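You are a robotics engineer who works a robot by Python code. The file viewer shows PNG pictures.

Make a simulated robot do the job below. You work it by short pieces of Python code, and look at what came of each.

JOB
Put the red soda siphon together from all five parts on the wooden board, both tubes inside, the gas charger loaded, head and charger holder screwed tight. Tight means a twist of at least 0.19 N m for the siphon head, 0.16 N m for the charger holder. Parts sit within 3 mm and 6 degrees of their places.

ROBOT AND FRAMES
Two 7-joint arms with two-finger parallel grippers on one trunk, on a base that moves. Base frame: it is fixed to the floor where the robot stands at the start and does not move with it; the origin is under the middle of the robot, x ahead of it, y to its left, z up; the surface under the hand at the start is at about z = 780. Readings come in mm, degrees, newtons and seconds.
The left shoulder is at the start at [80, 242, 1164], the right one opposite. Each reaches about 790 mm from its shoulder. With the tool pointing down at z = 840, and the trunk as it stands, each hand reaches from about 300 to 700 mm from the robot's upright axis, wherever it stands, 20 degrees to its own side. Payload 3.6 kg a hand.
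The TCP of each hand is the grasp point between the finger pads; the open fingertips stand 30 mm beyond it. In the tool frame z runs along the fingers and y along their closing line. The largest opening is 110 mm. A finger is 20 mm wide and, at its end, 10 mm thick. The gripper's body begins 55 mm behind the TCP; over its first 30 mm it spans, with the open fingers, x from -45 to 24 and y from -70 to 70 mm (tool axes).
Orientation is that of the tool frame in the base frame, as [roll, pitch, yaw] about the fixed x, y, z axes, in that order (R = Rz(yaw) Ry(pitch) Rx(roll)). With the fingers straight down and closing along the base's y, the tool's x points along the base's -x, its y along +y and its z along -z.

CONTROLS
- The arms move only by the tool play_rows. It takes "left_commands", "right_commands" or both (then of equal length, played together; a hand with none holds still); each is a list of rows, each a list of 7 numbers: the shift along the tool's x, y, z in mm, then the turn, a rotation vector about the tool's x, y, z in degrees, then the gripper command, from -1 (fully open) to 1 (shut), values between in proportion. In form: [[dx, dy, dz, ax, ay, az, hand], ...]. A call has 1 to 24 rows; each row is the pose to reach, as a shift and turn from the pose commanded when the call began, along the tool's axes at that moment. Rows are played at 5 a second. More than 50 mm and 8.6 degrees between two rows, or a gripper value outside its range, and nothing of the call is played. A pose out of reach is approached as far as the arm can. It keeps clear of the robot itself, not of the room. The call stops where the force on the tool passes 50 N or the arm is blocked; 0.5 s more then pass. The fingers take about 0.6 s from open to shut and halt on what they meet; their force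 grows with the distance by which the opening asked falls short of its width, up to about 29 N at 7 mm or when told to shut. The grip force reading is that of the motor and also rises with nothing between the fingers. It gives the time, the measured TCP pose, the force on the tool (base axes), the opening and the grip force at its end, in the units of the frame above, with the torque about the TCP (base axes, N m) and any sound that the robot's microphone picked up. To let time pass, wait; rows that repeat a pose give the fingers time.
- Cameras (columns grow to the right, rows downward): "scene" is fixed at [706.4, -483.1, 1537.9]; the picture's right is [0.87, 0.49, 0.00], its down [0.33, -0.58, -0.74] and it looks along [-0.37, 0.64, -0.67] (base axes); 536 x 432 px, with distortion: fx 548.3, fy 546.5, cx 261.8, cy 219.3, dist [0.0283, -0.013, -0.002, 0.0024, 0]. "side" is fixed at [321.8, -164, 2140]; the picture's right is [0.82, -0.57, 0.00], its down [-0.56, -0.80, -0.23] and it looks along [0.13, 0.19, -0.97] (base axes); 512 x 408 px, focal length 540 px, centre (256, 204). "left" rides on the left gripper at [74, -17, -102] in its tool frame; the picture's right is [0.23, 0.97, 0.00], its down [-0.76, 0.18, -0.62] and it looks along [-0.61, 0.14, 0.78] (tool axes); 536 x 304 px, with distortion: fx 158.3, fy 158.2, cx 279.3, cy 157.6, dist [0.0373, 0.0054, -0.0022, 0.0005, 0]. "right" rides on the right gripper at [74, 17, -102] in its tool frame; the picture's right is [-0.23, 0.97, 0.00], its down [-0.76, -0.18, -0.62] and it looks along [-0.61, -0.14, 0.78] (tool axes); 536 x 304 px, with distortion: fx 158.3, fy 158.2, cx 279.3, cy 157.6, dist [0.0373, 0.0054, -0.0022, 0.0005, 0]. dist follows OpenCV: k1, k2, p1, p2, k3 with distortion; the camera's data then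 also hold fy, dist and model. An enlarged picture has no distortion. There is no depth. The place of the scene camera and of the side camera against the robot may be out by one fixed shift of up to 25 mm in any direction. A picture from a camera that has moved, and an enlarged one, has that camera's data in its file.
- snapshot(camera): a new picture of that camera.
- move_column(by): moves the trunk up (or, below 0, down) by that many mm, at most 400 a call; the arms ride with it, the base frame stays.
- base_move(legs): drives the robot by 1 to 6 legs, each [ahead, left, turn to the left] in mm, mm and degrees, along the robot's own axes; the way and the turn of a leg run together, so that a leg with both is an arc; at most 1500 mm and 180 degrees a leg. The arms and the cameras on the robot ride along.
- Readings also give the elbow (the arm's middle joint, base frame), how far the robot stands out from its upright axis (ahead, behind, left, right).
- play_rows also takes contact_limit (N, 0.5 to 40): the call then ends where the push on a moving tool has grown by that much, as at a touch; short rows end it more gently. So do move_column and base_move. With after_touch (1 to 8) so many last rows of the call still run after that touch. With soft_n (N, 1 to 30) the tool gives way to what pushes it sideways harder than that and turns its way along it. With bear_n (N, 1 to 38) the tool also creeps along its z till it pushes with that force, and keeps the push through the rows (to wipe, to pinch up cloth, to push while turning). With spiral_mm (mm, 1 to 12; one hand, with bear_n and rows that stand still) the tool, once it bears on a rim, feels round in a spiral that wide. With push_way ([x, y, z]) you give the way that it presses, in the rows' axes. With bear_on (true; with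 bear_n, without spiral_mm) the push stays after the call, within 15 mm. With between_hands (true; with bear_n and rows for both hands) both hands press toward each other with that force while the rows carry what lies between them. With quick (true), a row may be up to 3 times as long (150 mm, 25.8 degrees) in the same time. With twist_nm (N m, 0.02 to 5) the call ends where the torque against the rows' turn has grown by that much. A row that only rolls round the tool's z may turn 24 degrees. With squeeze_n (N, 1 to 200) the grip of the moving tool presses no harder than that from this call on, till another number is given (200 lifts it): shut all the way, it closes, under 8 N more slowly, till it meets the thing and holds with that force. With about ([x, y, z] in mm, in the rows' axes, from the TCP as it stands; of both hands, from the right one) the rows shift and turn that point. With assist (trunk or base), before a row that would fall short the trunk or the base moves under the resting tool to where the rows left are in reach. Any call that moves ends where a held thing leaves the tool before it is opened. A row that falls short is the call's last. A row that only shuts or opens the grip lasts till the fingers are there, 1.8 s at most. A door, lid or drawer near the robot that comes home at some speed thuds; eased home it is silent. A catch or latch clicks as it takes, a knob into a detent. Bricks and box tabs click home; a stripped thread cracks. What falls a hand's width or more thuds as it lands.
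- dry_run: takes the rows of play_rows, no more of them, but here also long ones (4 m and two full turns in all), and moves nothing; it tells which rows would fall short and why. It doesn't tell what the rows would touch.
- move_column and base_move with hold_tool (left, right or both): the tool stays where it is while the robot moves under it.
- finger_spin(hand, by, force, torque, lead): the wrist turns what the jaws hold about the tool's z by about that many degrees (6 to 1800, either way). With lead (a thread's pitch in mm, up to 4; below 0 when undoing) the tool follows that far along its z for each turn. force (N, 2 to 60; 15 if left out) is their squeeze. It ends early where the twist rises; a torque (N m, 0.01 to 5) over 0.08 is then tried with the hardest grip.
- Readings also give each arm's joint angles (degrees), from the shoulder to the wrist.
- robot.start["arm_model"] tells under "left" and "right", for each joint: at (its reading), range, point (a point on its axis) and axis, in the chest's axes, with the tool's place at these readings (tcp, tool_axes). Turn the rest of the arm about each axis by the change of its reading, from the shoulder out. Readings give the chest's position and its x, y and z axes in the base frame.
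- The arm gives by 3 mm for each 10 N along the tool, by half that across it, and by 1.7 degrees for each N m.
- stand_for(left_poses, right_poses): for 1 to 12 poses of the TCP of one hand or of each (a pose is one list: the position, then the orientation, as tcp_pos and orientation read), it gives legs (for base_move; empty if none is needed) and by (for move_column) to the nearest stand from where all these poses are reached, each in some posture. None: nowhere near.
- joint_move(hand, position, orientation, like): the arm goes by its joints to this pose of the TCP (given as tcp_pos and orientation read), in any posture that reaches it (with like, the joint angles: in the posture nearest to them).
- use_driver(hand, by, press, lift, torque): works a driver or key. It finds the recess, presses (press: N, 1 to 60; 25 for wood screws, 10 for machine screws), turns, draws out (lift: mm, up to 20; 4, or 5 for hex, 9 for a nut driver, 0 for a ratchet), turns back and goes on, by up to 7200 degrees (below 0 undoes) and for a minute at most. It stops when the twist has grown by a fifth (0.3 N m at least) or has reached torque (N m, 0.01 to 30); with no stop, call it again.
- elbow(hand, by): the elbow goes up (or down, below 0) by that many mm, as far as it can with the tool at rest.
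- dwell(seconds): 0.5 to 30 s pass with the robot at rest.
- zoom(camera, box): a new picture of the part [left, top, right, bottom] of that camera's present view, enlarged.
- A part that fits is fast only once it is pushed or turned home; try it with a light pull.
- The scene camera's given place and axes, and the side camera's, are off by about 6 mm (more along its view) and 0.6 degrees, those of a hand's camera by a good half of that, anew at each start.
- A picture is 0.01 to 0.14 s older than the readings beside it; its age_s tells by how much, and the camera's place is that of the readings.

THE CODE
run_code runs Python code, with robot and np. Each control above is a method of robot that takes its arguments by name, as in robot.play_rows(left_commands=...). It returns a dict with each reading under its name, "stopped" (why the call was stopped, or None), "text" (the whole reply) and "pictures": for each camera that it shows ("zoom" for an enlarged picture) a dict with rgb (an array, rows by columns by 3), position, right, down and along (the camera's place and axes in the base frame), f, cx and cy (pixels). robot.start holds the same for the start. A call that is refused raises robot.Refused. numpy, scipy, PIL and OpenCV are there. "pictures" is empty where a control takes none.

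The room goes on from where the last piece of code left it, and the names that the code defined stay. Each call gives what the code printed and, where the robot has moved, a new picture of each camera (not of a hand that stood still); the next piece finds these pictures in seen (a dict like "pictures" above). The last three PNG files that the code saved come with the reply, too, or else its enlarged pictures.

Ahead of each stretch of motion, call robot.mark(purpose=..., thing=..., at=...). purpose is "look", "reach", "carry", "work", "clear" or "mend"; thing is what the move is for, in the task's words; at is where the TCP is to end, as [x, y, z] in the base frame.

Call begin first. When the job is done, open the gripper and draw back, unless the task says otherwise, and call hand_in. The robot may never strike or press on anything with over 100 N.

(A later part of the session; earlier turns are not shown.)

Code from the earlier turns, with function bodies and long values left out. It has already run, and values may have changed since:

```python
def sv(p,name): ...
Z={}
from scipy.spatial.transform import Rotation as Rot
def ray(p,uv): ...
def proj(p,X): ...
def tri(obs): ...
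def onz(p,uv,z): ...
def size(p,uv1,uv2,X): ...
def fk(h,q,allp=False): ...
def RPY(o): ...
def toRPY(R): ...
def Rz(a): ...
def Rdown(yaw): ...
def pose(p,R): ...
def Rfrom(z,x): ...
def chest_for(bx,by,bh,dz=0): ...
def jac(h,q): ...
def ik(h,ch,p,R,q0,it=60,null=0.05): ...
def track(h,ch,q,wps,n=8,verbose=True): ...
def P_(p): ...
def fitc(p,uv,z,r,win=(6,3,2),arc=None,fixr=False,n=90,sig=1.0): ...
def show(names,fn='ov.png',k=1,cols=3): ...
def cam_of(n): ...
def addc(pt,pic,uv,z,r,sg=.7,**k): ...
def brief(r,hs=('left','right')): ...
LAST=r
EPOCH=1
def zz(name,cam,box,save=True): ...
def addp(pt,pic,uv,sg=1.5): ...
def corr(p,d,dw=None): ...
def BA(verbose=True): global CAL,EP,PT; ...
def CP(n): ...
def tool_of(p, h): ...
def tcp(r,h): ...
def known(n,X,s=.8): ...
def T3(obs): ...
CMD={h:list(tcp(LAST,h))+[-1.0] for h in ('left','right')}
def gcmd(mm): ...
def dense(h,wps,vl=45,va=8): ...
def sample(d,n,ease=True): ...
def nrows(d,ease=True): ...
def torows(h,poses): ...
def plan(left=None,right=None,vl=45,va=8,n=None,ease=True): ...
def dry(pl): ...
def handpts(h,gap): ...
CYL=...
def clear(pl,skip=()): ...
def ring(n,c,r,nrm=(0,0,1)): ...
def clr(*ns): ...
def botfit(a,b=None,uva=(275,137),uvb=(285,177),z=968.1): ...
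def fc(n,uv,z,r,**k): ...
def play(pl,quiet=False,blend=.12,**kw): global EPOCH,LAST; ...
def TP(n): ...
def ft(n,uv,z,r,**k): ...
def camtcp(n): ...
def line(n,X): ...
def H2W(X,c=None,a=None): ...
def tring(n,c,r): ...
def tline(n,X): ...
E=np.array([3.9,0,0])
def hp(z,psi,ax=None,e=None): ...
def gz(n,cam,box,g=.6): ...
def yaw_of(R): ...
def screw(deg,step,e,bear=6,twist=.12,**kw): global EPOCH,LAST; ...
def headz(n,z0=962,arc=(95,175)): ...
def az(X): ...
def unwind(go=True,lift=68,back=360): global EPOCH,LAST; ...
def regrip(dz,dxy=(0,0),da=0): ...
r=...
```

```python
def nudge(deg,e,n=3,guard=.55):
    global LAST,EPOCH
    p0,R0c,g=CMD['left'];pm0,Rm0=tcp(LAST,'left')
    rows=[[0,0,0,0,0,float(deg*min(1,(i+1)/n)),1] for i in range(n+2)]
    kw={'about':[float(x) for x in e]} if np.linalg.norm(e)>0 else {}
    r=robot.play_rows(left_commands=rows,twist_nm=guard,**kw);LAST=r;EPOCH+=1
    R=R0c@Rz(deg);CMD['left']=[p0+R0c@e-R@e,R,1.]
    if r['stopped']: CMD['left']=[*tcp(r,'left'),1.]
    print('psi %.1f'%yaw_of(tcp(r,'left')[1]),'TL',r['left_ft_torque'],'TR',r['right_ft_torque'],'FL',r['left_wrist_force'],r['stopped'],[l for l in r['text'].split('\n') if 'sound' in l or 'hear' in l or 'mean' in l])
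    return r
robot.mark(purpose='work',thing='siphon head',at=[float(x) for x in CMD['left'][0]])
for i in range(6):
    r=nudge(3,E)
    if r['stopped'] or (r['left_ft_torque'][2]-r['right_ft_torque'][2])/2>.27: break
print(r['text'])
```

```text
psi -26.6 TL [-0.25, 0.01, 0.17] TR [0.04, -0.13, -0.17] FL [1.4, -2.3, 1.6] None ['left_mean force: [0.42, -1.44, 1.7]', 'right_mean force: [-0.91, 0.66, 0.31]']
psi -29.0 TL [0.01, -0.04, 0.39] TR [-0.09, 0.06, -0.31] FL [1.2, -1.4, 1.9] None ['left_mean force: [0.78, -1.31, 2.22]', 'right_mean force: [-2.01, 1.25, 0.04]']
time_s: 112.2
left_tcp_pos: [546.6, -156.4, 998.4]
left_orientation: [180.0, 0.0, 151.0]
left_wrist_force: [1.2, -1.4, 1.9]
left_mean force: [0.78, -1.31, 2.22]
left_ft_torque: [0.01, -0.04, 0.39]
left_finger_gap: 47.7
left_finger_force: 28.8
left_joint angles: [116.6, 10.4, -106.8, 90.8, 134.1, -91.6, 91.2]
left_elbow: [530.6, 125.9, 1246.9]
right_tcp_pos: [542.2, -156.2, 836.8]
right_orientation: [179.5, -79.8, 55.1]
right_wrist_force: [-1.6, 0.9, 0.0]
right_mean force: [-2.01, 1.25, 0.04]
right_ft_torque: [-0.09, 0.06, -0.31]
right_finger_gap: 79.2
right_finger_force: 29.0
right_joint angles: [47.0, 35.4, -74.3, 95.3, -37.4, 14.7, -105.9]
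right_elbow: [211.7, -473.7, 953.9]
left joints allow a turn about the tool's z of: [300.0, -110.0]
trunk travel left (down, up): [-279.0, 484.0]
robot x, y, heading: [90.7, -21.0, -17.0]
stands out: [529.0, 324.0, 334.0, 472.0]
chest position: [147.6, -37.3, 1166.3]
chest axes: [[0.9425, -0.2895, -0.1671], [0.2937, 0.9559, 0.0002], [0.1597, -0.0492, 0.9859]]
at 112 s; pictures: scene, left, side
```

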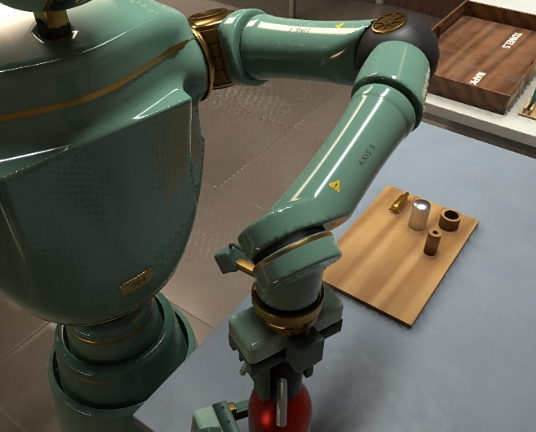

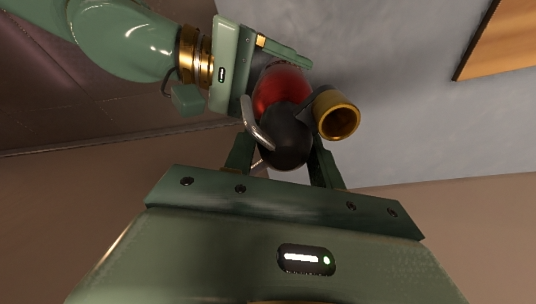

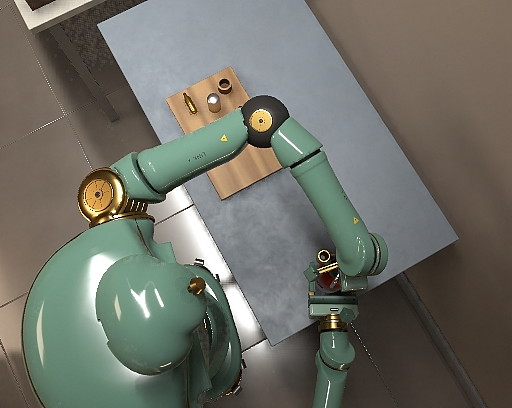

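```python
def chmodel(n,b,t,r=8.9,L=None):
    b=np.array(b,float);t=np.array(t,float);L=np.linalg.norm(t-b);d=(t-b)/L
    q=CP(n);v=b+d*L/2-q['position'];s=np.cross(d,v);s/=np.linalg.norm(s)
    prof=[(r-r*np.cos(a),r*np.sin(a)) for a in np.linspace(0,np.pi/2,7)]+[(L-18,r),(L-9,4.3),(L,4.2)]
    line(n,[b+d*x+s*y for x,y in prof]+[b+d*x-s*y for x,y in prof[::-1]])
print(T3([('sc1_ch',(250,103)),('lf1_ch',(351,200)),('sd_tub',(46,199)),('lf2_ch',(261,40)),('lf6_ch',(368,90))]))
print(T3([('sc1_ch',(157,217)),('lf1_ch',(215,196)),('sd_tub',(108,313)),('lf2_ch',(238,240)),('lf6_ch',(238,66))]))
print('rails',T3([('sc1_ch',(102,228)),('lf1_ch',(211,158)),('lf6_ch',(231,22))]),T3([('sc1_ch',(266,159)),('lf2_ch',(304,98)),('lf6_ch',(324,121))]))
ns=['sc1_ch','lf1_ch','sd_tub','lf2_ch','lf6_ch','lf_tub']
for n in ns: clr(n);chmodel(n,[508.5,395,798.5],[515.2,459,798.5])
show(ns)
SOCK=np.array([521.5,-113.7,1015.5])
ch=(np.array(LAST['chest position']),np.array(LAST['chest axes']).T)
q=track('left',ch,LAST['left_joint angles'],[('up',[546,-156,1066],Rdown(-29)),('ch',[510,410,824],Rdown(84)),('chup',[510,400,900],Rdown(84))])
for beta in (-60,-80,-96,-115,-135):
    zt=Rz(beta)@[1,0,0]
    track('left',ch,q,[('b%d'%beta,SOCK-26*zt+[0,0,60],Rfrom(zt,[0,0,1])),('in',SOCK-26*zt+[0,0,24],Rfrom(zt,[0,0,1]))],n=14)
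```

```text
(array([515.6, 458.4, 801.7]), array([0.9, 0.8, 0.4, 0.4, 0.8]))
(array([510.2, 403.4, 799.3]), array([0.2, 0.4, 1.9, 0.7, 2.4]))
rails (array([497.5, 401.2, 791.6]), array([0.4, 0.3, 0.2])) (array([525.6, 447.3, 793.9]), array([0.4, 0.4, 0.7]))
up         [ 120.8   11.  -100.4   88.2  143.  -102.4   94.2] err 0.0 0.0 worst 0.0 elbow [ 525.7  132.3 1271.4]
ch         [ 113.5  108.4 -128.8  112.5   98.4  -80.9  132.6] err 0.0 0.0 worst 0.0 elbow [ 258.8  498.5 1127.1]
chup       [ 106.   111.1 -108.8  119.5  110.6  -95.8  139.6] err 0.0 0.0 worst 0.0 elbow [ 244.2  500.7 1144.4]
b-60       [  94.8   50.3 -110.1  144.   132.5   62.9   87.3] err 12.2 0.9 worst 43.0 elbow [ 511.3  336.6 1134.9]
in         [  86.4   50.8 -109.4  143.5  126.2   63.9   85.1] err 0.0 0.0 worst 0.0 elbow [ 504.1  340.6 1104.1]
b-80       [ 106.9   57.6 -119.   136.6  113.    29.1  130.7] err 0.0 0.0 worst 0.2 elbow [ 490.7  371.5 1173.2]
in         [  93.3   58.2 -111.5  133.7  107.4   26.9  129.7] err 0.0 0.0 worst 0.0 elbow [ 487.7  373.2 1132.2]
b-96       [ 69.2  58.7 -72.4 124.6 161.7 -18.1 100. ] err 0.0 0.0 worst 0.0 elbow [ 468.5  380.6 1076.9]
in         [ 49.2  53.4 -54.7 122.  140.6 -25.9 116.2] err 0.0 0.0 worst 0.0 elbow [ 443.8  371.6 1016.1]
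b-115      [ 61.7  47.6 -56.9 108.  162.9 -55.7 118.6] err 0.0 0.0 worst 0.1 elbow [ 481.4  336.9 1035.8]
in         [ 45.2  38.4 -38.7 105.6 149.6 -67.6 129.7] err 0.0 0.0 worst 0.0 elbow [449.7 310.4 968.6]
b-135      [  53.8   23.2  -31.4   88.6  163.8 -105.2  148.8] err 0.0 0.0 worst 0.0 elbow [481.  227.2 970.8]
in         [  47.7   17.5  -24.1   86.1  160.7 -114.8  152.6] err 0.0 0.0 worst 0.0 elbow [458.7 206.1 942.8]
at 112 s; pictures: ov.png
```

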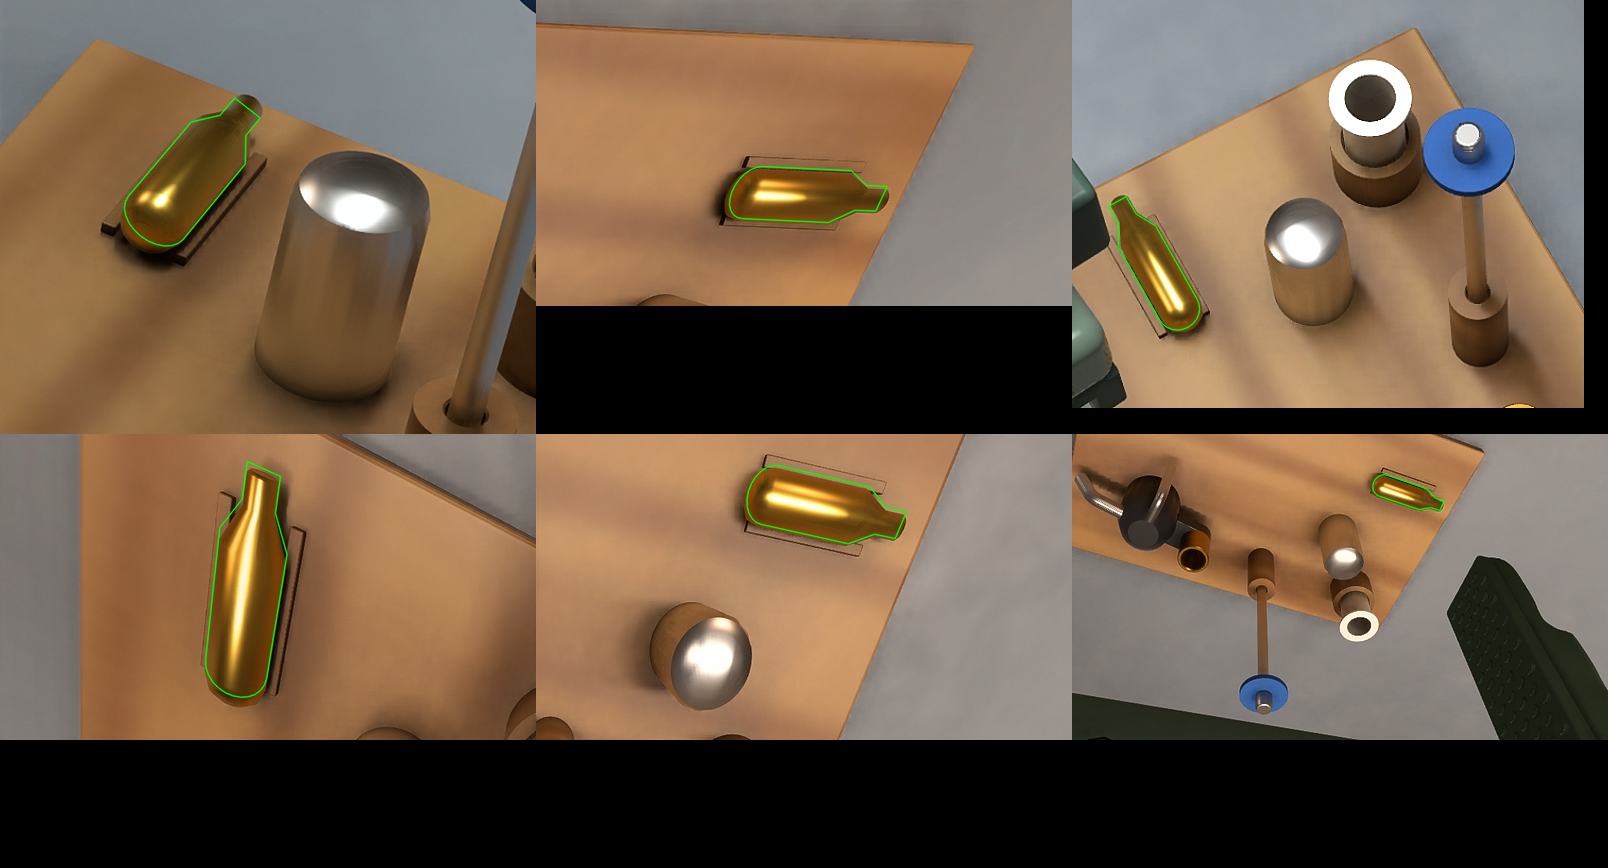

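```python
CB=np.array([508.6,393.8,799.3]);CT=np.array([515.4,458,799.3]);cd=(CT-CB)/np.linalg.norm(CT-CB);PC=np.degrees(np.arctan2(cd[1],cd[0]));print(PC)
GC=CB+cd*17;GC[2]=825
p0,R,_=CMD['left'];p0=p0.copy();R=R@Rz(-1.5);g=gcmd(59)
robot.mark(purpose='clear',thing='siphon head',at=[float(p0[0]),float(p0[1]),1066])
r=play({'left':[(p0,R,g),(p0+[0,0,1],R,g),(p0+[0,0,30],R,g)]},quiet=True)
for k in ('head','sock','stub'): CYL.pop(k,None)
CYL['head']=(np.array([542.2,-152.7]),24,955,1013);CYL['sock']=(SOCK[:2],12.6,985,1016)
pl=plan(left=[(p0+[0,0,68],R,g),([541,-100,1076],Rdown(-16),gcmd(55)),([520,200,1005],Rdown(48),gcmd(42)),([GC[0],GC[1]-12,915],Rdown(PC-2),gcmd(34)),([GC[0],GC[1],868],Rdown(PC))],vl=45)
clear(pl)
t=robot.dry_run(left_commands=torows('left',pl['left']))['text'];print(t)
robot.mark(purpose='reach',thing='gas charger',at=[float(x) for x in GC])
r=play(pl)
gz('lf28','left',[225,80,345,180],.8);gz('sc28','scene',[230,335,335,425]);gz('sd28','side',[305,240,365,295]);gz('sc28c','scene',[370,165,440,235],.8)
clr('lf28','sc28c');chmodel('lf28',CB,CT);chmodel('sc28c',CB,CT)
show(['lf28','sc28','sd28','sc28c'],cols=2)
```

```text
83.95383122656368
left 18 rows {'neck': (25.8, 0), 'holder': (12.6, 18), 'head': (5.4, 0), 'sock': (20.2, 0)}
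every row is in reach
left cmd [510.3 410.7 868. ] miss [-0.8 -0.1  0.1] [0.19, -0.12, 0.05]
t 117.6 stopped None
left [509.6, 410.6, 868.1] [-179.9, 0.2, -96.0] F [-0.2, 0.7, -0.2] T [-0.01, -0.01, 0.0] gap 33.9 0.0 q [130.3, 116.5, -129.2, 116.5, 105.6, -104.1, 138.9]
  > left joints allow a turn about the tool's z of: [330.0, -30.0]
at 118 s; pictures: scene, left, side, ov.png
```

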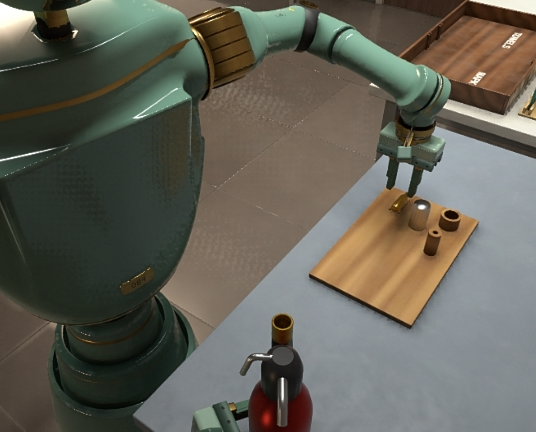

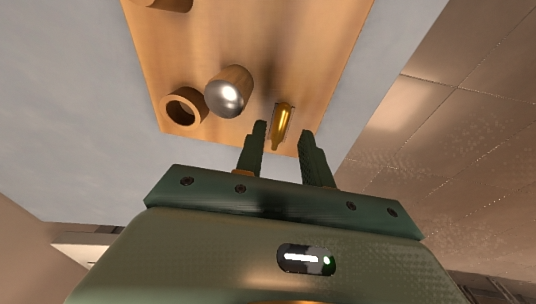

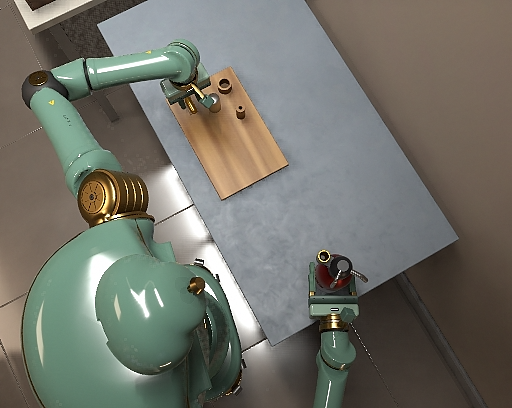

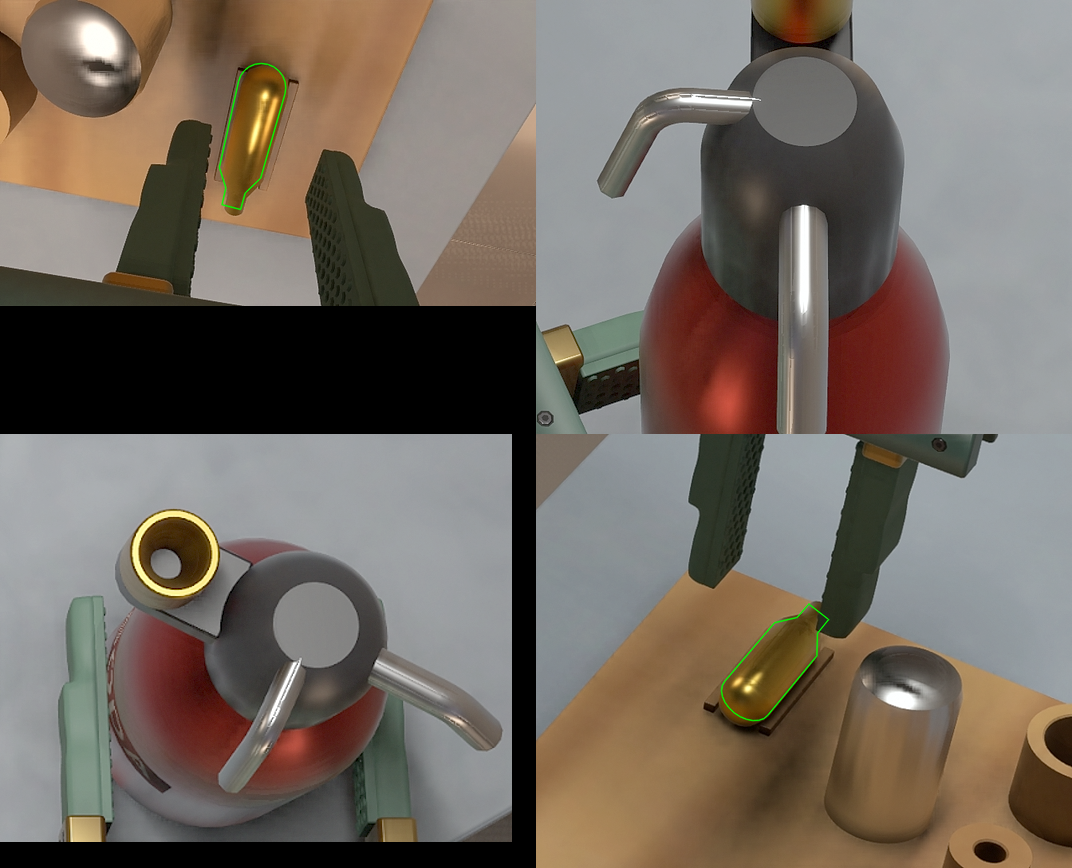

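```python
gz('sc28s','scene',[245,305,325,380])
a=fc('sc28s',proj(CP('sc28s'),SOCK)[0],1015.5,10.2,win=(10,6,3,2));b=fc('sd28',(175,118),1015.5,10.2,win=(4,2));X=tri([(CP('sc28s'),a['uv']),(CP('sd28'),b['uv'])]);print('socket',X);SOCK=X[0]
a=fc('sc28',(268,101),1012,12,win=(4,2));b=fc('sd28',(316,190),1012,12,win=(4,2));print('head top',tri([(CP('sc28'),a['uv']),(CP('sd28'),b['uv'])]))
fc('sd28',(166,129),989,4,win=(3,2))
pc,Rc=camtcp('lf28');print('cam tcp',pc,'charger in tool',Rc.T@(CB-pc),Rc.T@(CT-pc))
show(['sc28s','sd28'])
```

```text
sc28s uv [253.1  94.9] c [ 521.  -113.7 1015.5] r 10.37 rms 0.01
sd28 uv [174.8 118.8] c [ 521.3 -113.9 1015.5] r 10.32 rms 0.13
socket (array([ 521.2, -114. , 1015.9]), array([0., 0.]))
sc28 uv [268.2 100.4] c [ 542.3 -152.8 1012. ] r 12.04 rms 0.09
sd28 uv [315.5 190.4] c [ 542.3 -152.6 1012. ] r 12.03 rms 0.15
head top (array([ 542.3, -152.6, 1011.8]), array([0., 0.]))
sd28 uv [165.2 129.1] c [ 522.2 -113.7  989. ] r 4.20 rms 0.48
cam tcp [509.7 411.9 868.9] charger in tool [18.3 -0.6 69.5] [-46.3  -0.7  69.7]
at 118 s; pictures: ov.png
```

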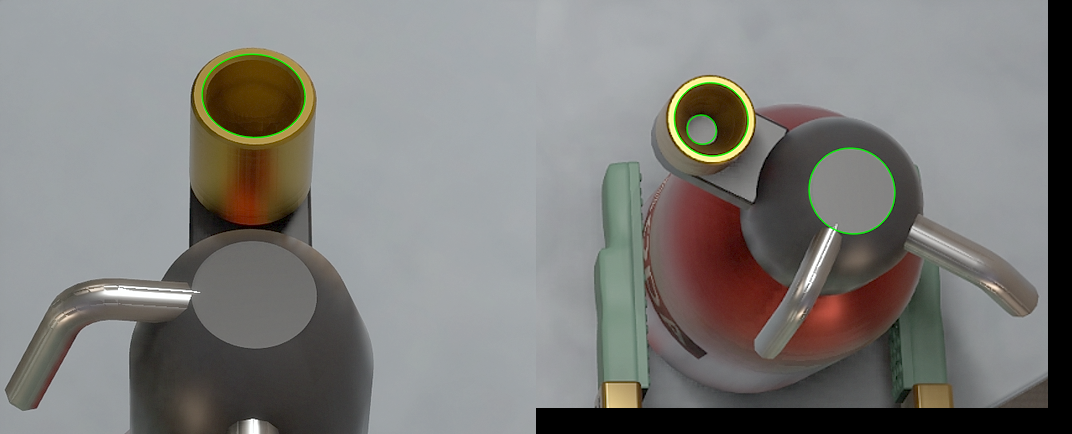

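```python
p0,R,g=CMD['left'];q=p0+R@[0,-.7,0];R=Rdown(PC);g=gcmd(30)
zs=[861,846,832,826,824.4]
pl={'left':[(np.array([q[0],q[1],z]),R,g) for z in zs]+[(np.array([q[0],q[1],zs[-1]]),R,1.)]*2}
robot.mark(purpose='reach',thing='gas charger',at=[float(q[0]),float(q[1]),824.4])
r=play(pl)
gz('lf29','left',[235,100,335,185],.7);gz('sc29','scene',[375,175,430,230],.7)
clr('lf29','sc29');chmodel('lf29',CB,CT);chmodel('sc29',CB,CT)
show(['lf29','sc29'])
p0=CMD['left'][0].copy()
for beta in (-80,-96,-110):
    zt=Rz(beta)@[1,0,0];RI=Rfrom(zt,[0,0,1]);rv=Rot.from_matrix(RI@R.T).as_rotvec()
    mid=lambda s:Rot.from_rotvec(rv*s).as_matrix()@R
    tgt=SOCK-25.7*zt+[0,0,58]
    pl=plan(left=[(p0+[0,0,45],R),([512,370,935],mid(.1)),([520,150,1045],mid(.62)),(tgt+[0,45,8],mid(.97)),(tgt,RI)],vl=42)
    pl['left']+=[(tgt-[0,0,32],RI,1.)]
    print(beta);clear(pl);dry(pl)
```

```text
left cmd [510.9 410.4 824.4] miss [-0.6 -1.4 -0.4] [0.2, -0.02, 0.05]
t 119.7 stopped None
left [510.4, 409.2, 824.0] [-180.0, 0.2, -96.0] F [-0.3, -0.5, 2.2] T [0.0, 0.01, 0.04] gap 23.6 29.0 q [118.9, 110.0, -132.1, 112.6, 98.2, -84.2, 133.2]
  > left joints allow a turn about the tool's z of: [310.0, -40.0]
-80
left 18 rows {'holder': (23.4, 0), 'table': (17.3, 0), 'head': (23.4, 18), 'sock': (15.9, 18)}
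every row is in reach
-96
left 18 rows {'holder': (23.4, 0), 'table': (17.3, 0), 'head': (22.1, 18), 'sock': (15.9, 18)}
every row is in reach
-110
left 18 rows {'holder': (23.4, 0), 'table': (17.3, 0), 'head': (21.4, 18), 'sock': (15.9, 18)}
left hand would fall short: row 11, 12, 13, 14, 15, 16, 17, 18 (row 11: joint 5 at its end (1 is at the shoulder); short by 26.0 mm and 4.0 degrees; another posture of the arm reaches the last pose; with assist the robot looks for a place from which the rows are in reach)
at 120 s; pictures: scene, left, side, ov.png
```

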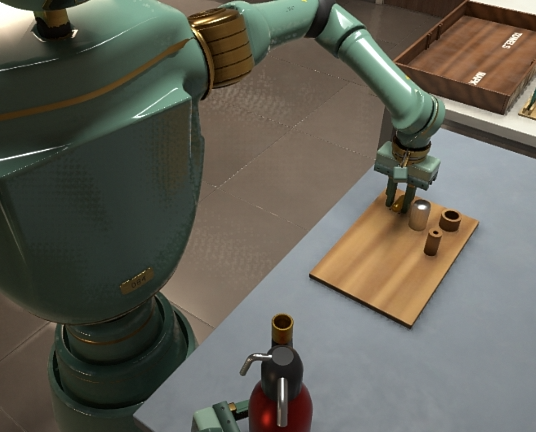

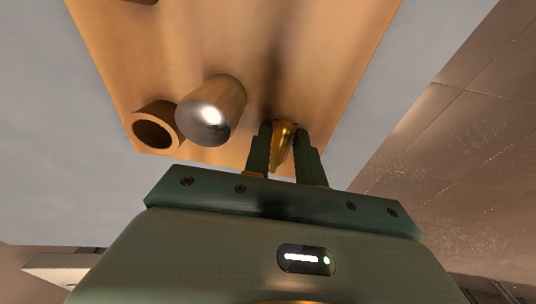

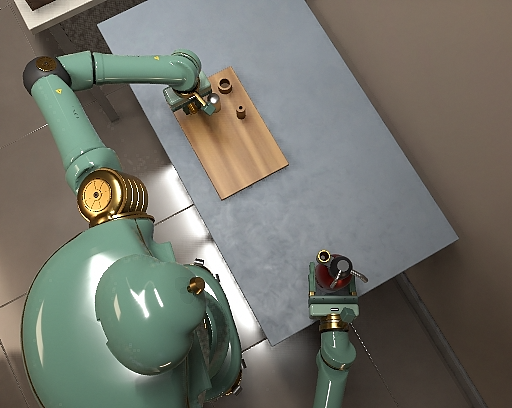

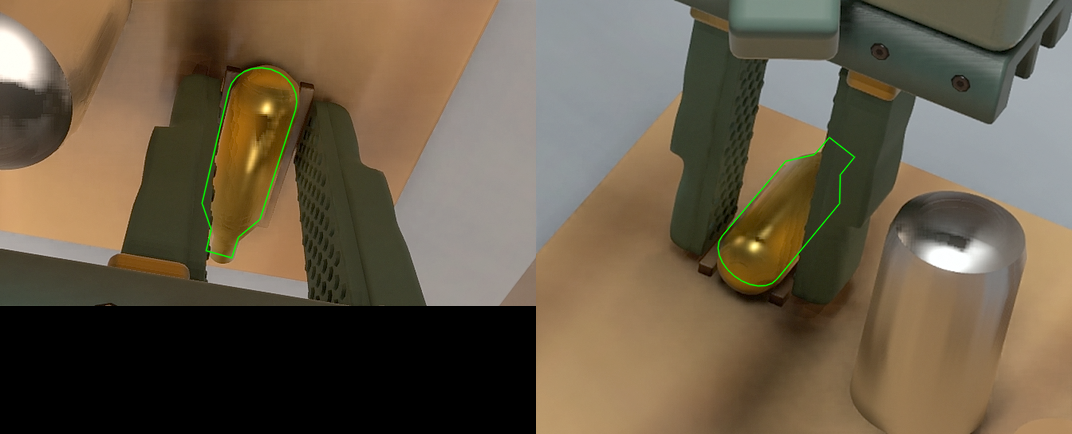

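```python
gz('sc29b','scene',[383,196,411,220],.6);gz('lf29b','left',[258,110,318,145],.6)
X=T3([('sc1_ch',(102,226)),('lf1_ch',(212,158)),('lf6_ch',(231,22)),('lf28',(298,82)),('lf29',(314,86))]);print('rail -x top corner',X)
X=T3([('sc1_ch',(266,158)),('lf2_ch',(305,96)),('lf6_ch',(325,121))]);print('rail +x far top',X)
pc,Rc=camtcp('lf29');print(pc,CMD['left'][0])
for n in ('sc29b','lf29b'):
    for y in (-11.8,11.8): line(n,[pc+Rc@np.array(v) for v in [[10,y,20],[10,y,30],[-10,y,30],[-10,y,20]]])
show(['sc29b','lf29b'])
```

```text
rail -x top corner (array([496.8, 400.8, 793. ]), array([0.5, 1. , 1. , 1.4, 1.2]))
rail +x far top (array([525.6, 447.9, 793.7]), array([0.4, 0.5, 0.6]))
[509.7 411.6 824.2] [510.9 410.4 824.4]
at 120 s; pictures: ov.png
```

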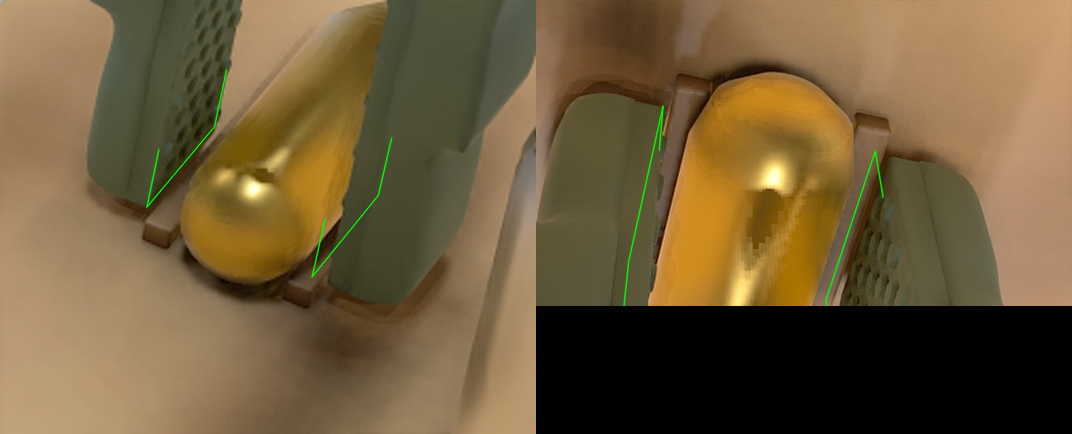

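```python
p0,R,_=CMD['left'];p0=p0.copy();q=p0+[0,0,2.0]
robot.mark(purpose='mend',thing='gas charger',at=[float(x) for x in q])
r=play({'left':[(p0,R,gcmd(31)),(q,R,gcmd(31)),(q,R,gcmd(31)),(q,R,1.),(q,R,1.)]})
gz('lf30','left',[235,100,335,185],.7);gz('sc30','scene',[383,196,411,220],.6)
show(['lf30','sc30'])
```

```text
left cmd [510.8 410.5 826.2] miss [-0.9  0.5 -1.6] [0.19, 0.08, -0.06]
t 121.4 stopped None
left [510.0, 410.9, 824.8] [179.9, 0.2, -96.1] F [-0.9, -0.7, 0.5] T [0.03, 0.05, 0.01] gap 16.8 28.5 q [117.4, 109.7, -131.0, 112.7, 98.5, -83.7, 133.2]
  > left joints allow a turn about the tool's z of: [310.0, -40.0]
at 121 s; pictures: scene, left, side, ov.png
```

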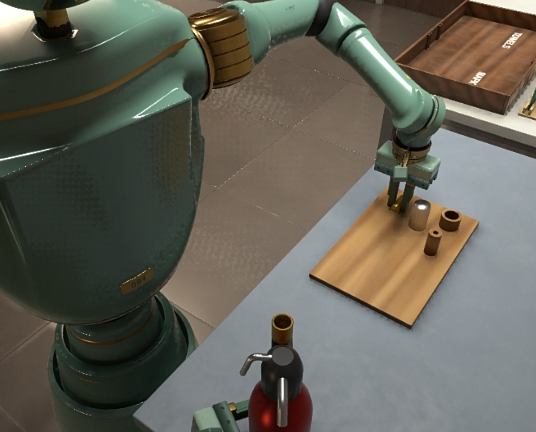

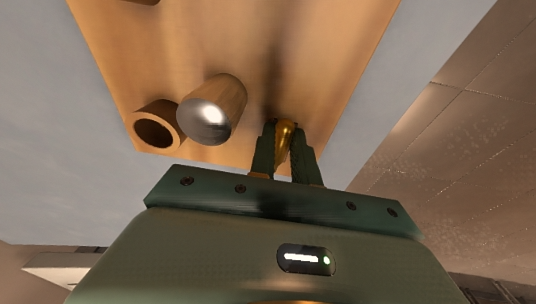

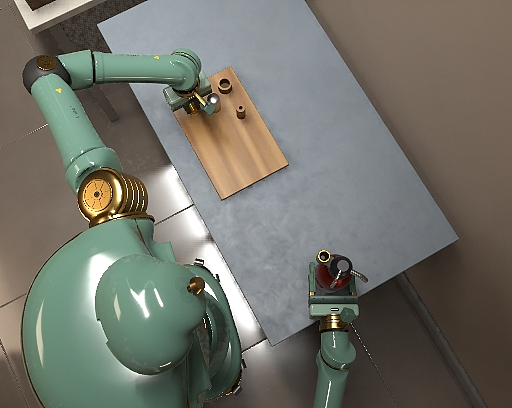

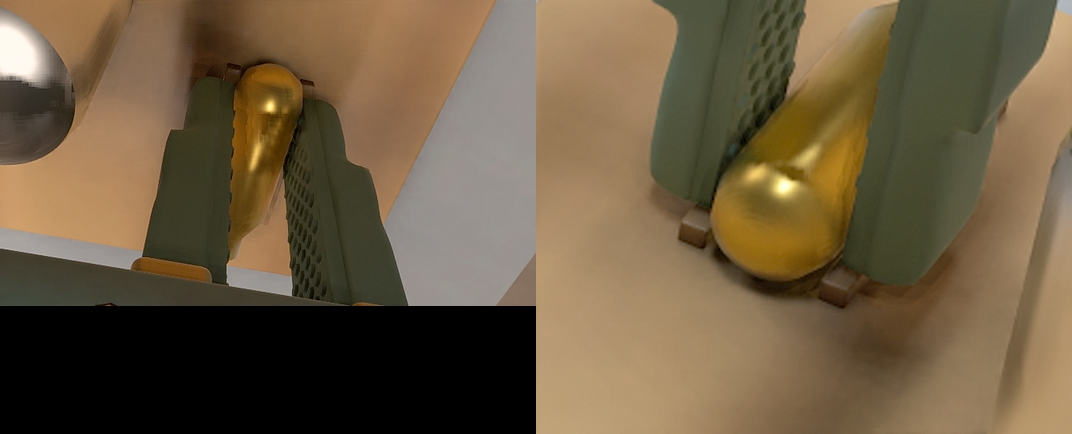

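```python
p0,R,_=CMD['left'];p0=p0.copy();beta=-95
zt=Rz(beta)@[1,0,0];RI=Rfrom(zt,[0,0,1]);rv=Rot.from_matrix(RI@R.T).as_rotvec()
mid=lambda s:Rot.from_rotvec(rv*s).as_matrix()@R
tgt=SOCK-25.8*zt+[0,0,59]
pl=plan(left=[(p0+[0,0,45],R),([511,375,940],mid(.08)),([520,150,1045],mid(.6)),(tgt+[1,45,5],mid(.96)),(tgt,RI)],vl=38)
pl['left']=[(p0+[0,0,6],R,1.)]+pl['left']
clear(pl)
t=robot.dry_run(left_commands=torows('left',pl['left']))['text'];print(t)
if 'every row' in t:
    robot.mark(purpose='carry',thing='gas charger',at=[float(x) for x in tgt-[0,0,33]])
    r=play(pl)
    gz('lf31','left',[235,100,335,185],.7);gz('sc31','scene',[245,265,325,350],.7);gz('sd31','side',[300,230,355,280],.7)
    show(['lf31','sc31','sd31'])
```

```text
left 19 rows {'holder': (23.5, 0), 'table': (19.2, 0)}
every row is in reach
left cmd [ 523.5  -88.3 1075.1] miss [ 0.3 -0.3  1.3] [0.07, -0.19, 0.4]
t 125.9 stopped None
left [523.8, -88.6, 1076.2] [-114.2, -89.8, -160.4] F [0.4, -0.2, -1.0] T [-0.02, -0.01, -0.02] gap 16.8 29.1 q [67.2, 58.6, -70.0, 126.2, 153.3, -15.8, 106.7]
  > left joints allow a turn about the tool's z of: [340.0, -70.0]
at 126 s; pictures: scene, left, side, ov.png
```

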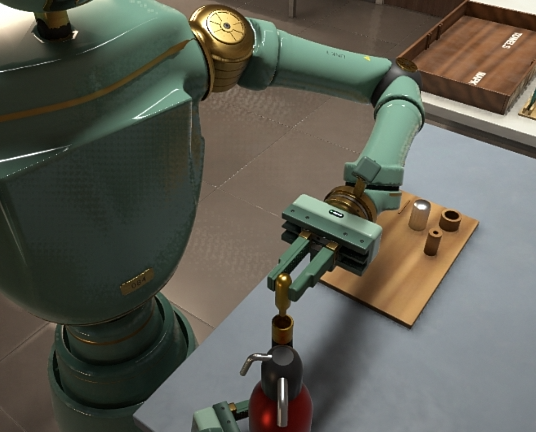

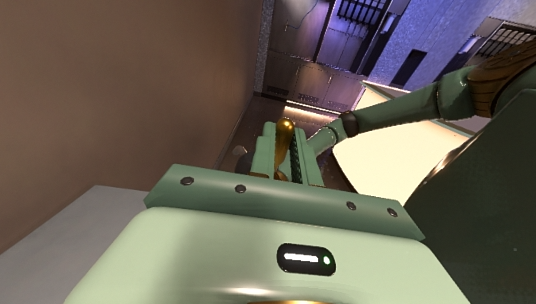

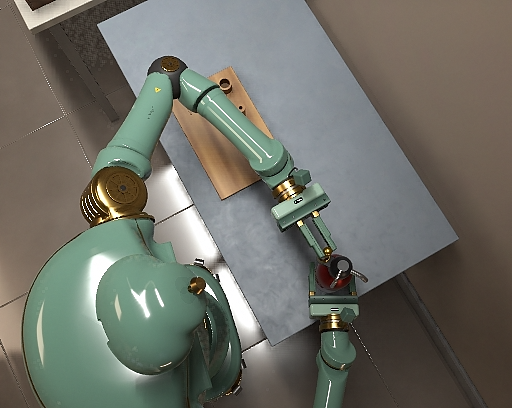

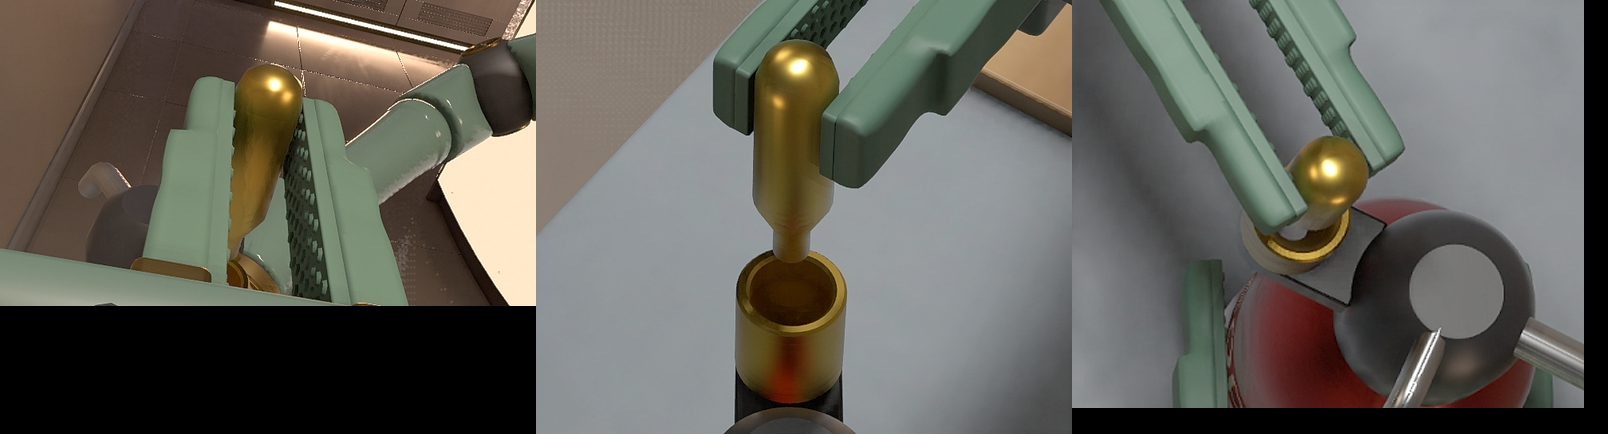

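```python
def imcirc(n,uv,r,arc):
    q=dict(rgb=Z[n]['rgb'],position=np.array([0,0,-1000.]),right=np.array([1.,0,0]),down=np.array([0,1.,0]),along=np.array([0,0,1.]),f=1000.,cx=0.,cy=0.,ov=Z[n].setdefault('ov',[]))
    f=fitc(q,uv,0,r,win=(4,2),arc=arc);print(n,f['uv'],round(f['r'],1),round(f['rms'],2));return f['uv']
a=imcirc('sc31',(262,81),42,(185,350));b=imcirc('sd31',(259,173),37,(-120,30))
Xb=tri([(CP('sc31'),a),(CP('sd31'),b)]);print('butt centre',Xb)
Xb=Xb[0]
for n in ('sc31','sd31'): chmodel(n,Xb+[0,0,9],Xb-[0,0,55.5]);ring(n,Xb-[0,0,55.5],4.2);ring(n,Xb-[0,0,37],8.9);ring(n,SOCK,10.3)
pp,RR=CMD['left'][:2];print('in tool',RR.T@(Xb-pp),'offset to socket',(SOCK-Xb)[:2])
show(['sc31','sd31'])
```

```text
sc31 [260.5  78.8] 40.4 0.24
sd31 [261.1 170.5] 35.7 0.35
butt centre (array([ 520.4, -113.4, 1086.6]), array([0.3, 0.3]))
in tool [11.5  1.  25.2] offset to socket [ 0.8 -0.6]
at 126 s; pictures: ov.png
```

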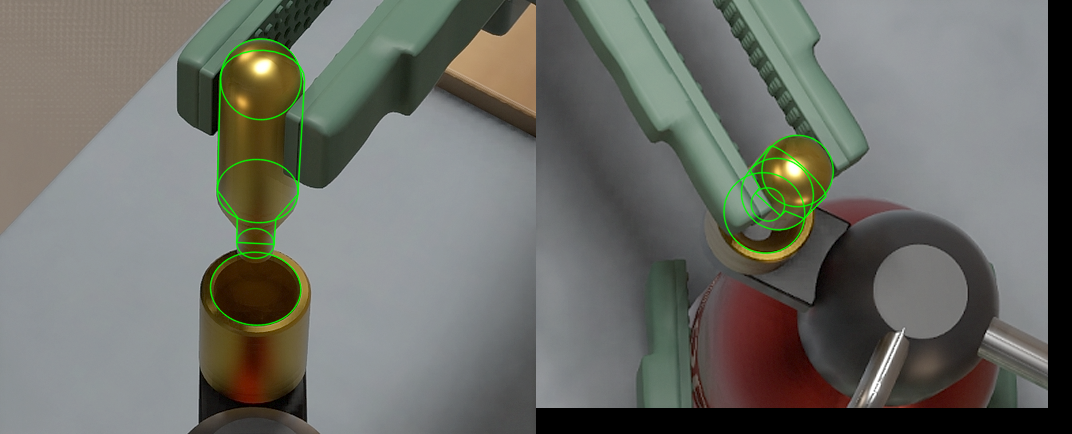

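```python
p0,R,_=CMD['left'];q=p0+[.6,-.3,0]
pl={'left':[(q-[0,0,d],R,1.) for d in (5,12,19,25,30,34,37,40,43)]}
robot.mark(purpose='carry',thing='gas charger',at=[float(x) for x in q-[0,0,36]])
r=play(pl,contact_limit=3)
gz('sc32','scene',[245,285,325,360],.7);gz('sd32','side',[300,230,355,280],.7)
show(['sc32','sd32'])
```

```text
left cmd [ 524.1  -88.6 1038.2] miss [-1.3 -0.   6.1] [0.02, -0.18, 0.25]
t 128.3 stopped stopped in row 9 (left hand): the force on the tool changed by as much as was asked; the commanded pose now lies on the row's line, as far along as the tool got
left [522.8, -88.6, 1038.2] [-102.5, -89.8, -172.2] F [0.3, -0.4, 2.3] T [-0.07, 0.02, 0.04] gap 16.8 28.8 q [51.4, 54.6, -58.0, 123.2, 141.2, -21.9, 113.6]
  > left joints allow a turn about the tool's z of: [330.0, -80.0]
  > stopped in row 9 (left hand): the force on the tool changed by as much as was asked; the commanded pose now lies on the row's line, as far along as the tool got
at 128 s; pictures: scene, left, side, ov.png
```

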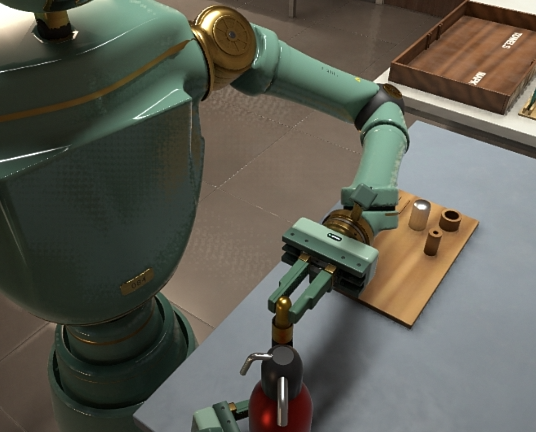

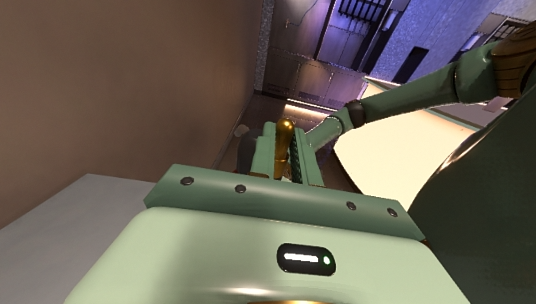

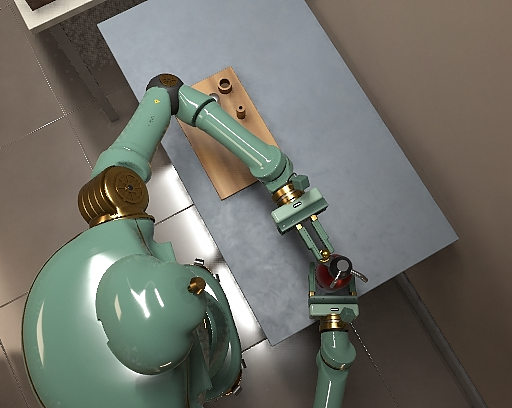

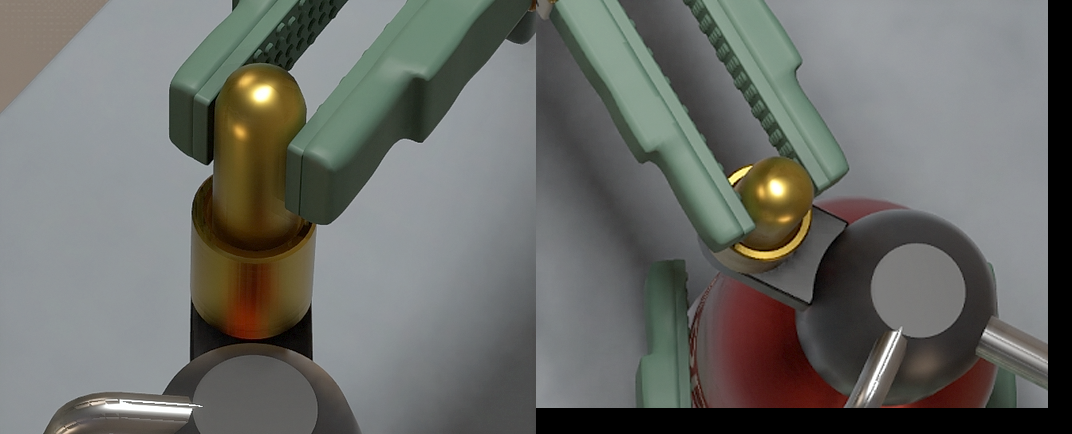

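```python
p0,R,_=CMD['left'];p0=p0.copy();g=gcmd(34);zt=R[:,2]
HO=np.array([562.0,382.0]);RO=Rdown(32);rv=Rot.from_matrix(RO@R.T).as_rotvec();mid=lambda s:Rot.from_rotvec(rv*s).as_matrix()@R
CYL['charger']=(SOCK[:2],11,1016,1060)
CMD['left'][2]=g
pl=plan(left=[(p0-zt*28+[0,0,4],R,g),(p0-zt*90+[0,0,8],mid(.1),gcmd(40)),([548,200,1000],mid(.65),gcmd(50)),([HO[0],HO[1]-14,935],mid(.98),gcmd(52)),([*HO,900],RO)],vl=42)
clear(pl)
pl['left']=[(p0,R,gcmd(24)),(p0,R,g)]+pl['left']
t=robot.dry_run(left_commands=torows('left',pl['left']))['text'];print(t)
if 'every row' in t:
    robot.mark(purpose='clear',thing='gas charger',at=[float(x) for x in p0-zt*28])
    r=play({'left':pl['left'][:3]},quiet=True,blend=0)
    robot.mark(purpose='reach',thing='charger holder',at=[562,382,856])
    r=play({'left':pl['left'][3:]})
    gz('lf33','left',[235,80,335,165],.8);gz('sc33','scene',[245,285,325,360],.7);gz('sd33','side',[300,230,355,280],.7);gz('sc33h','scene',[385,165,455,240],.8)
    show(['lf33','sc33','sd33','sc33h'],cols=2)
```

```text
left 16 rows {'holder': (22.1, 16), 'rstand': (38.8, 16), 'head': (17.4, 0), 'sock': (13.1, 0), 'charger': (5.9, 0)}
every row is in reach
left cmd [562.2 382.  900.1] miss [1.6 0.4 1. ] [0.12, 0.19, -0.0]
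t 133.3 stopped None
left [563.6, 382.4, 901.0] [179.8, -0.1, -148.0] F [0.0, 0.0, -0.7] T [-0.01, -0.01, -0.02] gap 51.3 0.1 q [45.1, 101.8, -57.5, 111.7, 113.6, -79.0, 84.2]
  > left joints allow a turn about the tool's z of: [260.0, -90.0]
at 133 s; pictures: scene, left, side, ov.png
```

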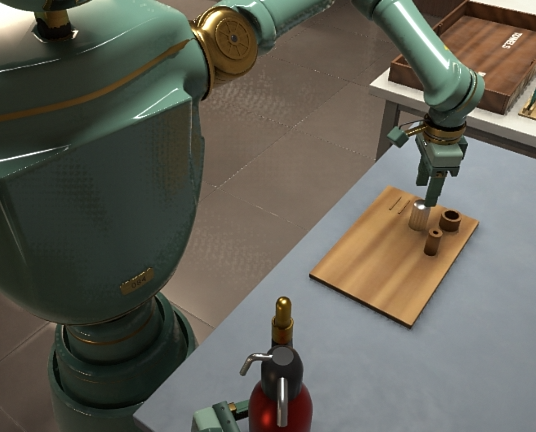

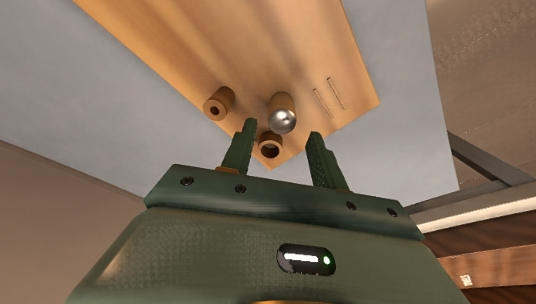

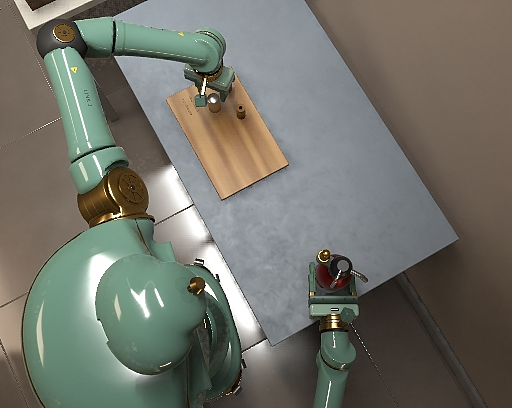

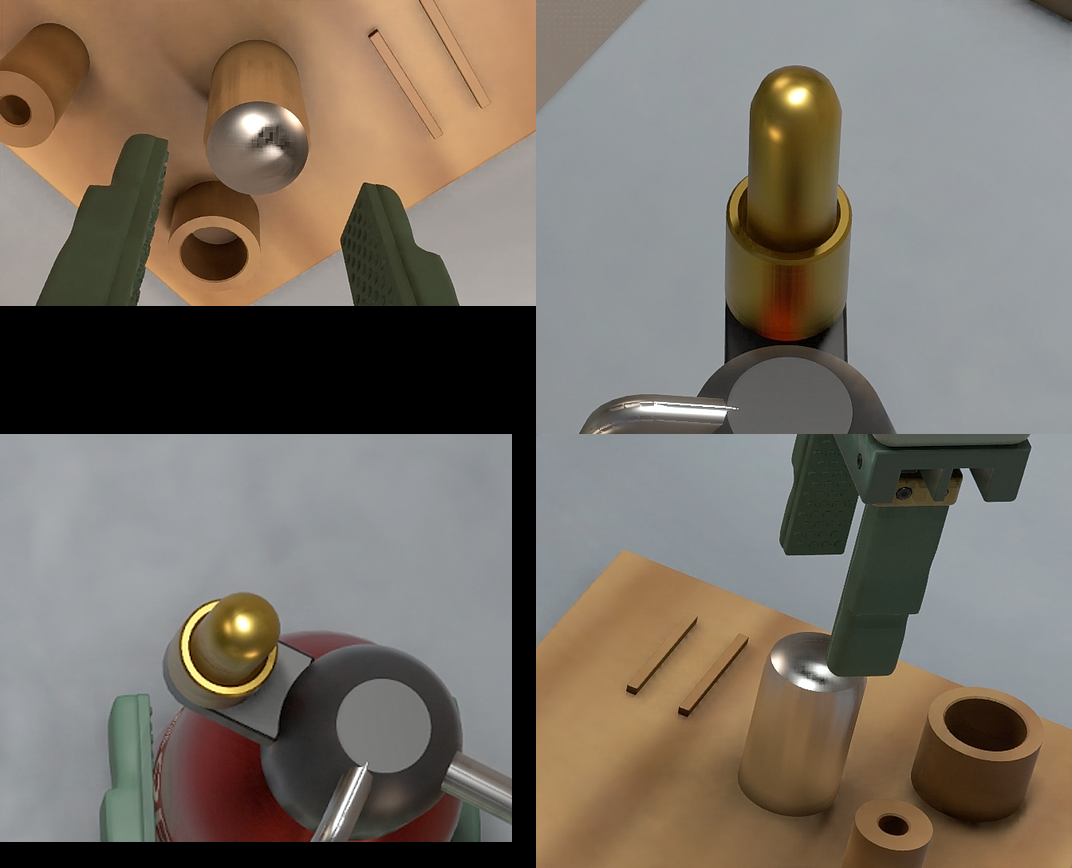

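```python
pc,Rc=camtcp('lf33');print(pc,CMD['left'][0])
b=ft('lf33',(255,82),111,16.4,win=(5,3,2),arc=(185,355))
t=ft('lf33',(257,143),56,15,win=(4,2),arc=(200,340))
hb=fc('sc33h',(250,345),790,16.4,win=(6,3,2),arc=(15,165))
for z,rr in ((790,16.4),(835,16.4),(845,14.7)): ring('sc33h',[*hb['c'][:2],z],rr)
a=imcirc('sc33',(260,111),45,(185,355));bb=imcirc('sd33',(246,192),34,(-130,30));print('butt',tri([(CP('sc33'),a),(CP('sd33'),bb)]))
a=fc('sc33',(255,409),1011.8,12,win=(4,2),arc=(190,370));bb=fc('sd33',(383,291),1011.8,12,win=(4,2));print('head top',tri([(CP('sc33'),a['uv']),(CP('sd33'),bb['uv'])]))
a=fc('sc33',(253,211),1015.9,10.3,win=(3,2),arc=(0,180),fixr=True);bb=fc('sd33',(228,213),1015.9,10.3,win=(3,2),arc=(20,240),fixr=True);print('socket',tri([(CP('sc33'),a['uv']),(CP('sd33'),bb['uv'])]))
show(['lf33','sc33','sd33','sc33h'],cols=2)
```

```text
[562.6 382.  900.8] [562.2 382.  900.1]
lf33 tool uv [254.9  85.5] c [ -0.4   0.5 111. ] r 17.01 rms 0.11
lf33 tool uv [257.3 149.5] c [ 0.1  0.7 56. ] r 15.37 rms 0.09
sc33h uv [250.6 349.4] c [562.5 383.1 790. ] r 16.62 rms 0.16
sc33 [259.3 108.4] 43.6 0.35
sd33 [242.9 194.8] 36.8 0.16
butt (array([ 521.2, -113.7, 1047.7]), array([0.2, 0.2]))
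sc33 uv [253.3 409.4] c [ 542.3 -152.7 1011.8] r 12.04 rms 0.09
sd33 uv [383.3 291.4] c [ 542.4 -152.8 1011.8] r 12.04 rms 0.19
head top (array([ 542.4, -152.8, 1012. ]), array([0., 0.]))
sc33 uv [252.8 211. ] c [ 521.2 -114.1 1015.9] r 10.30 rms 0.25
sd33 uv [228.3 212.7] c [ 521.2 -114.1 1015.9] r 10.30 rms 0.19
socket (array([ 521.3, -114.1, 1016. ]), array([0., 0.]))
at 133 s; pictures: ov.png
```

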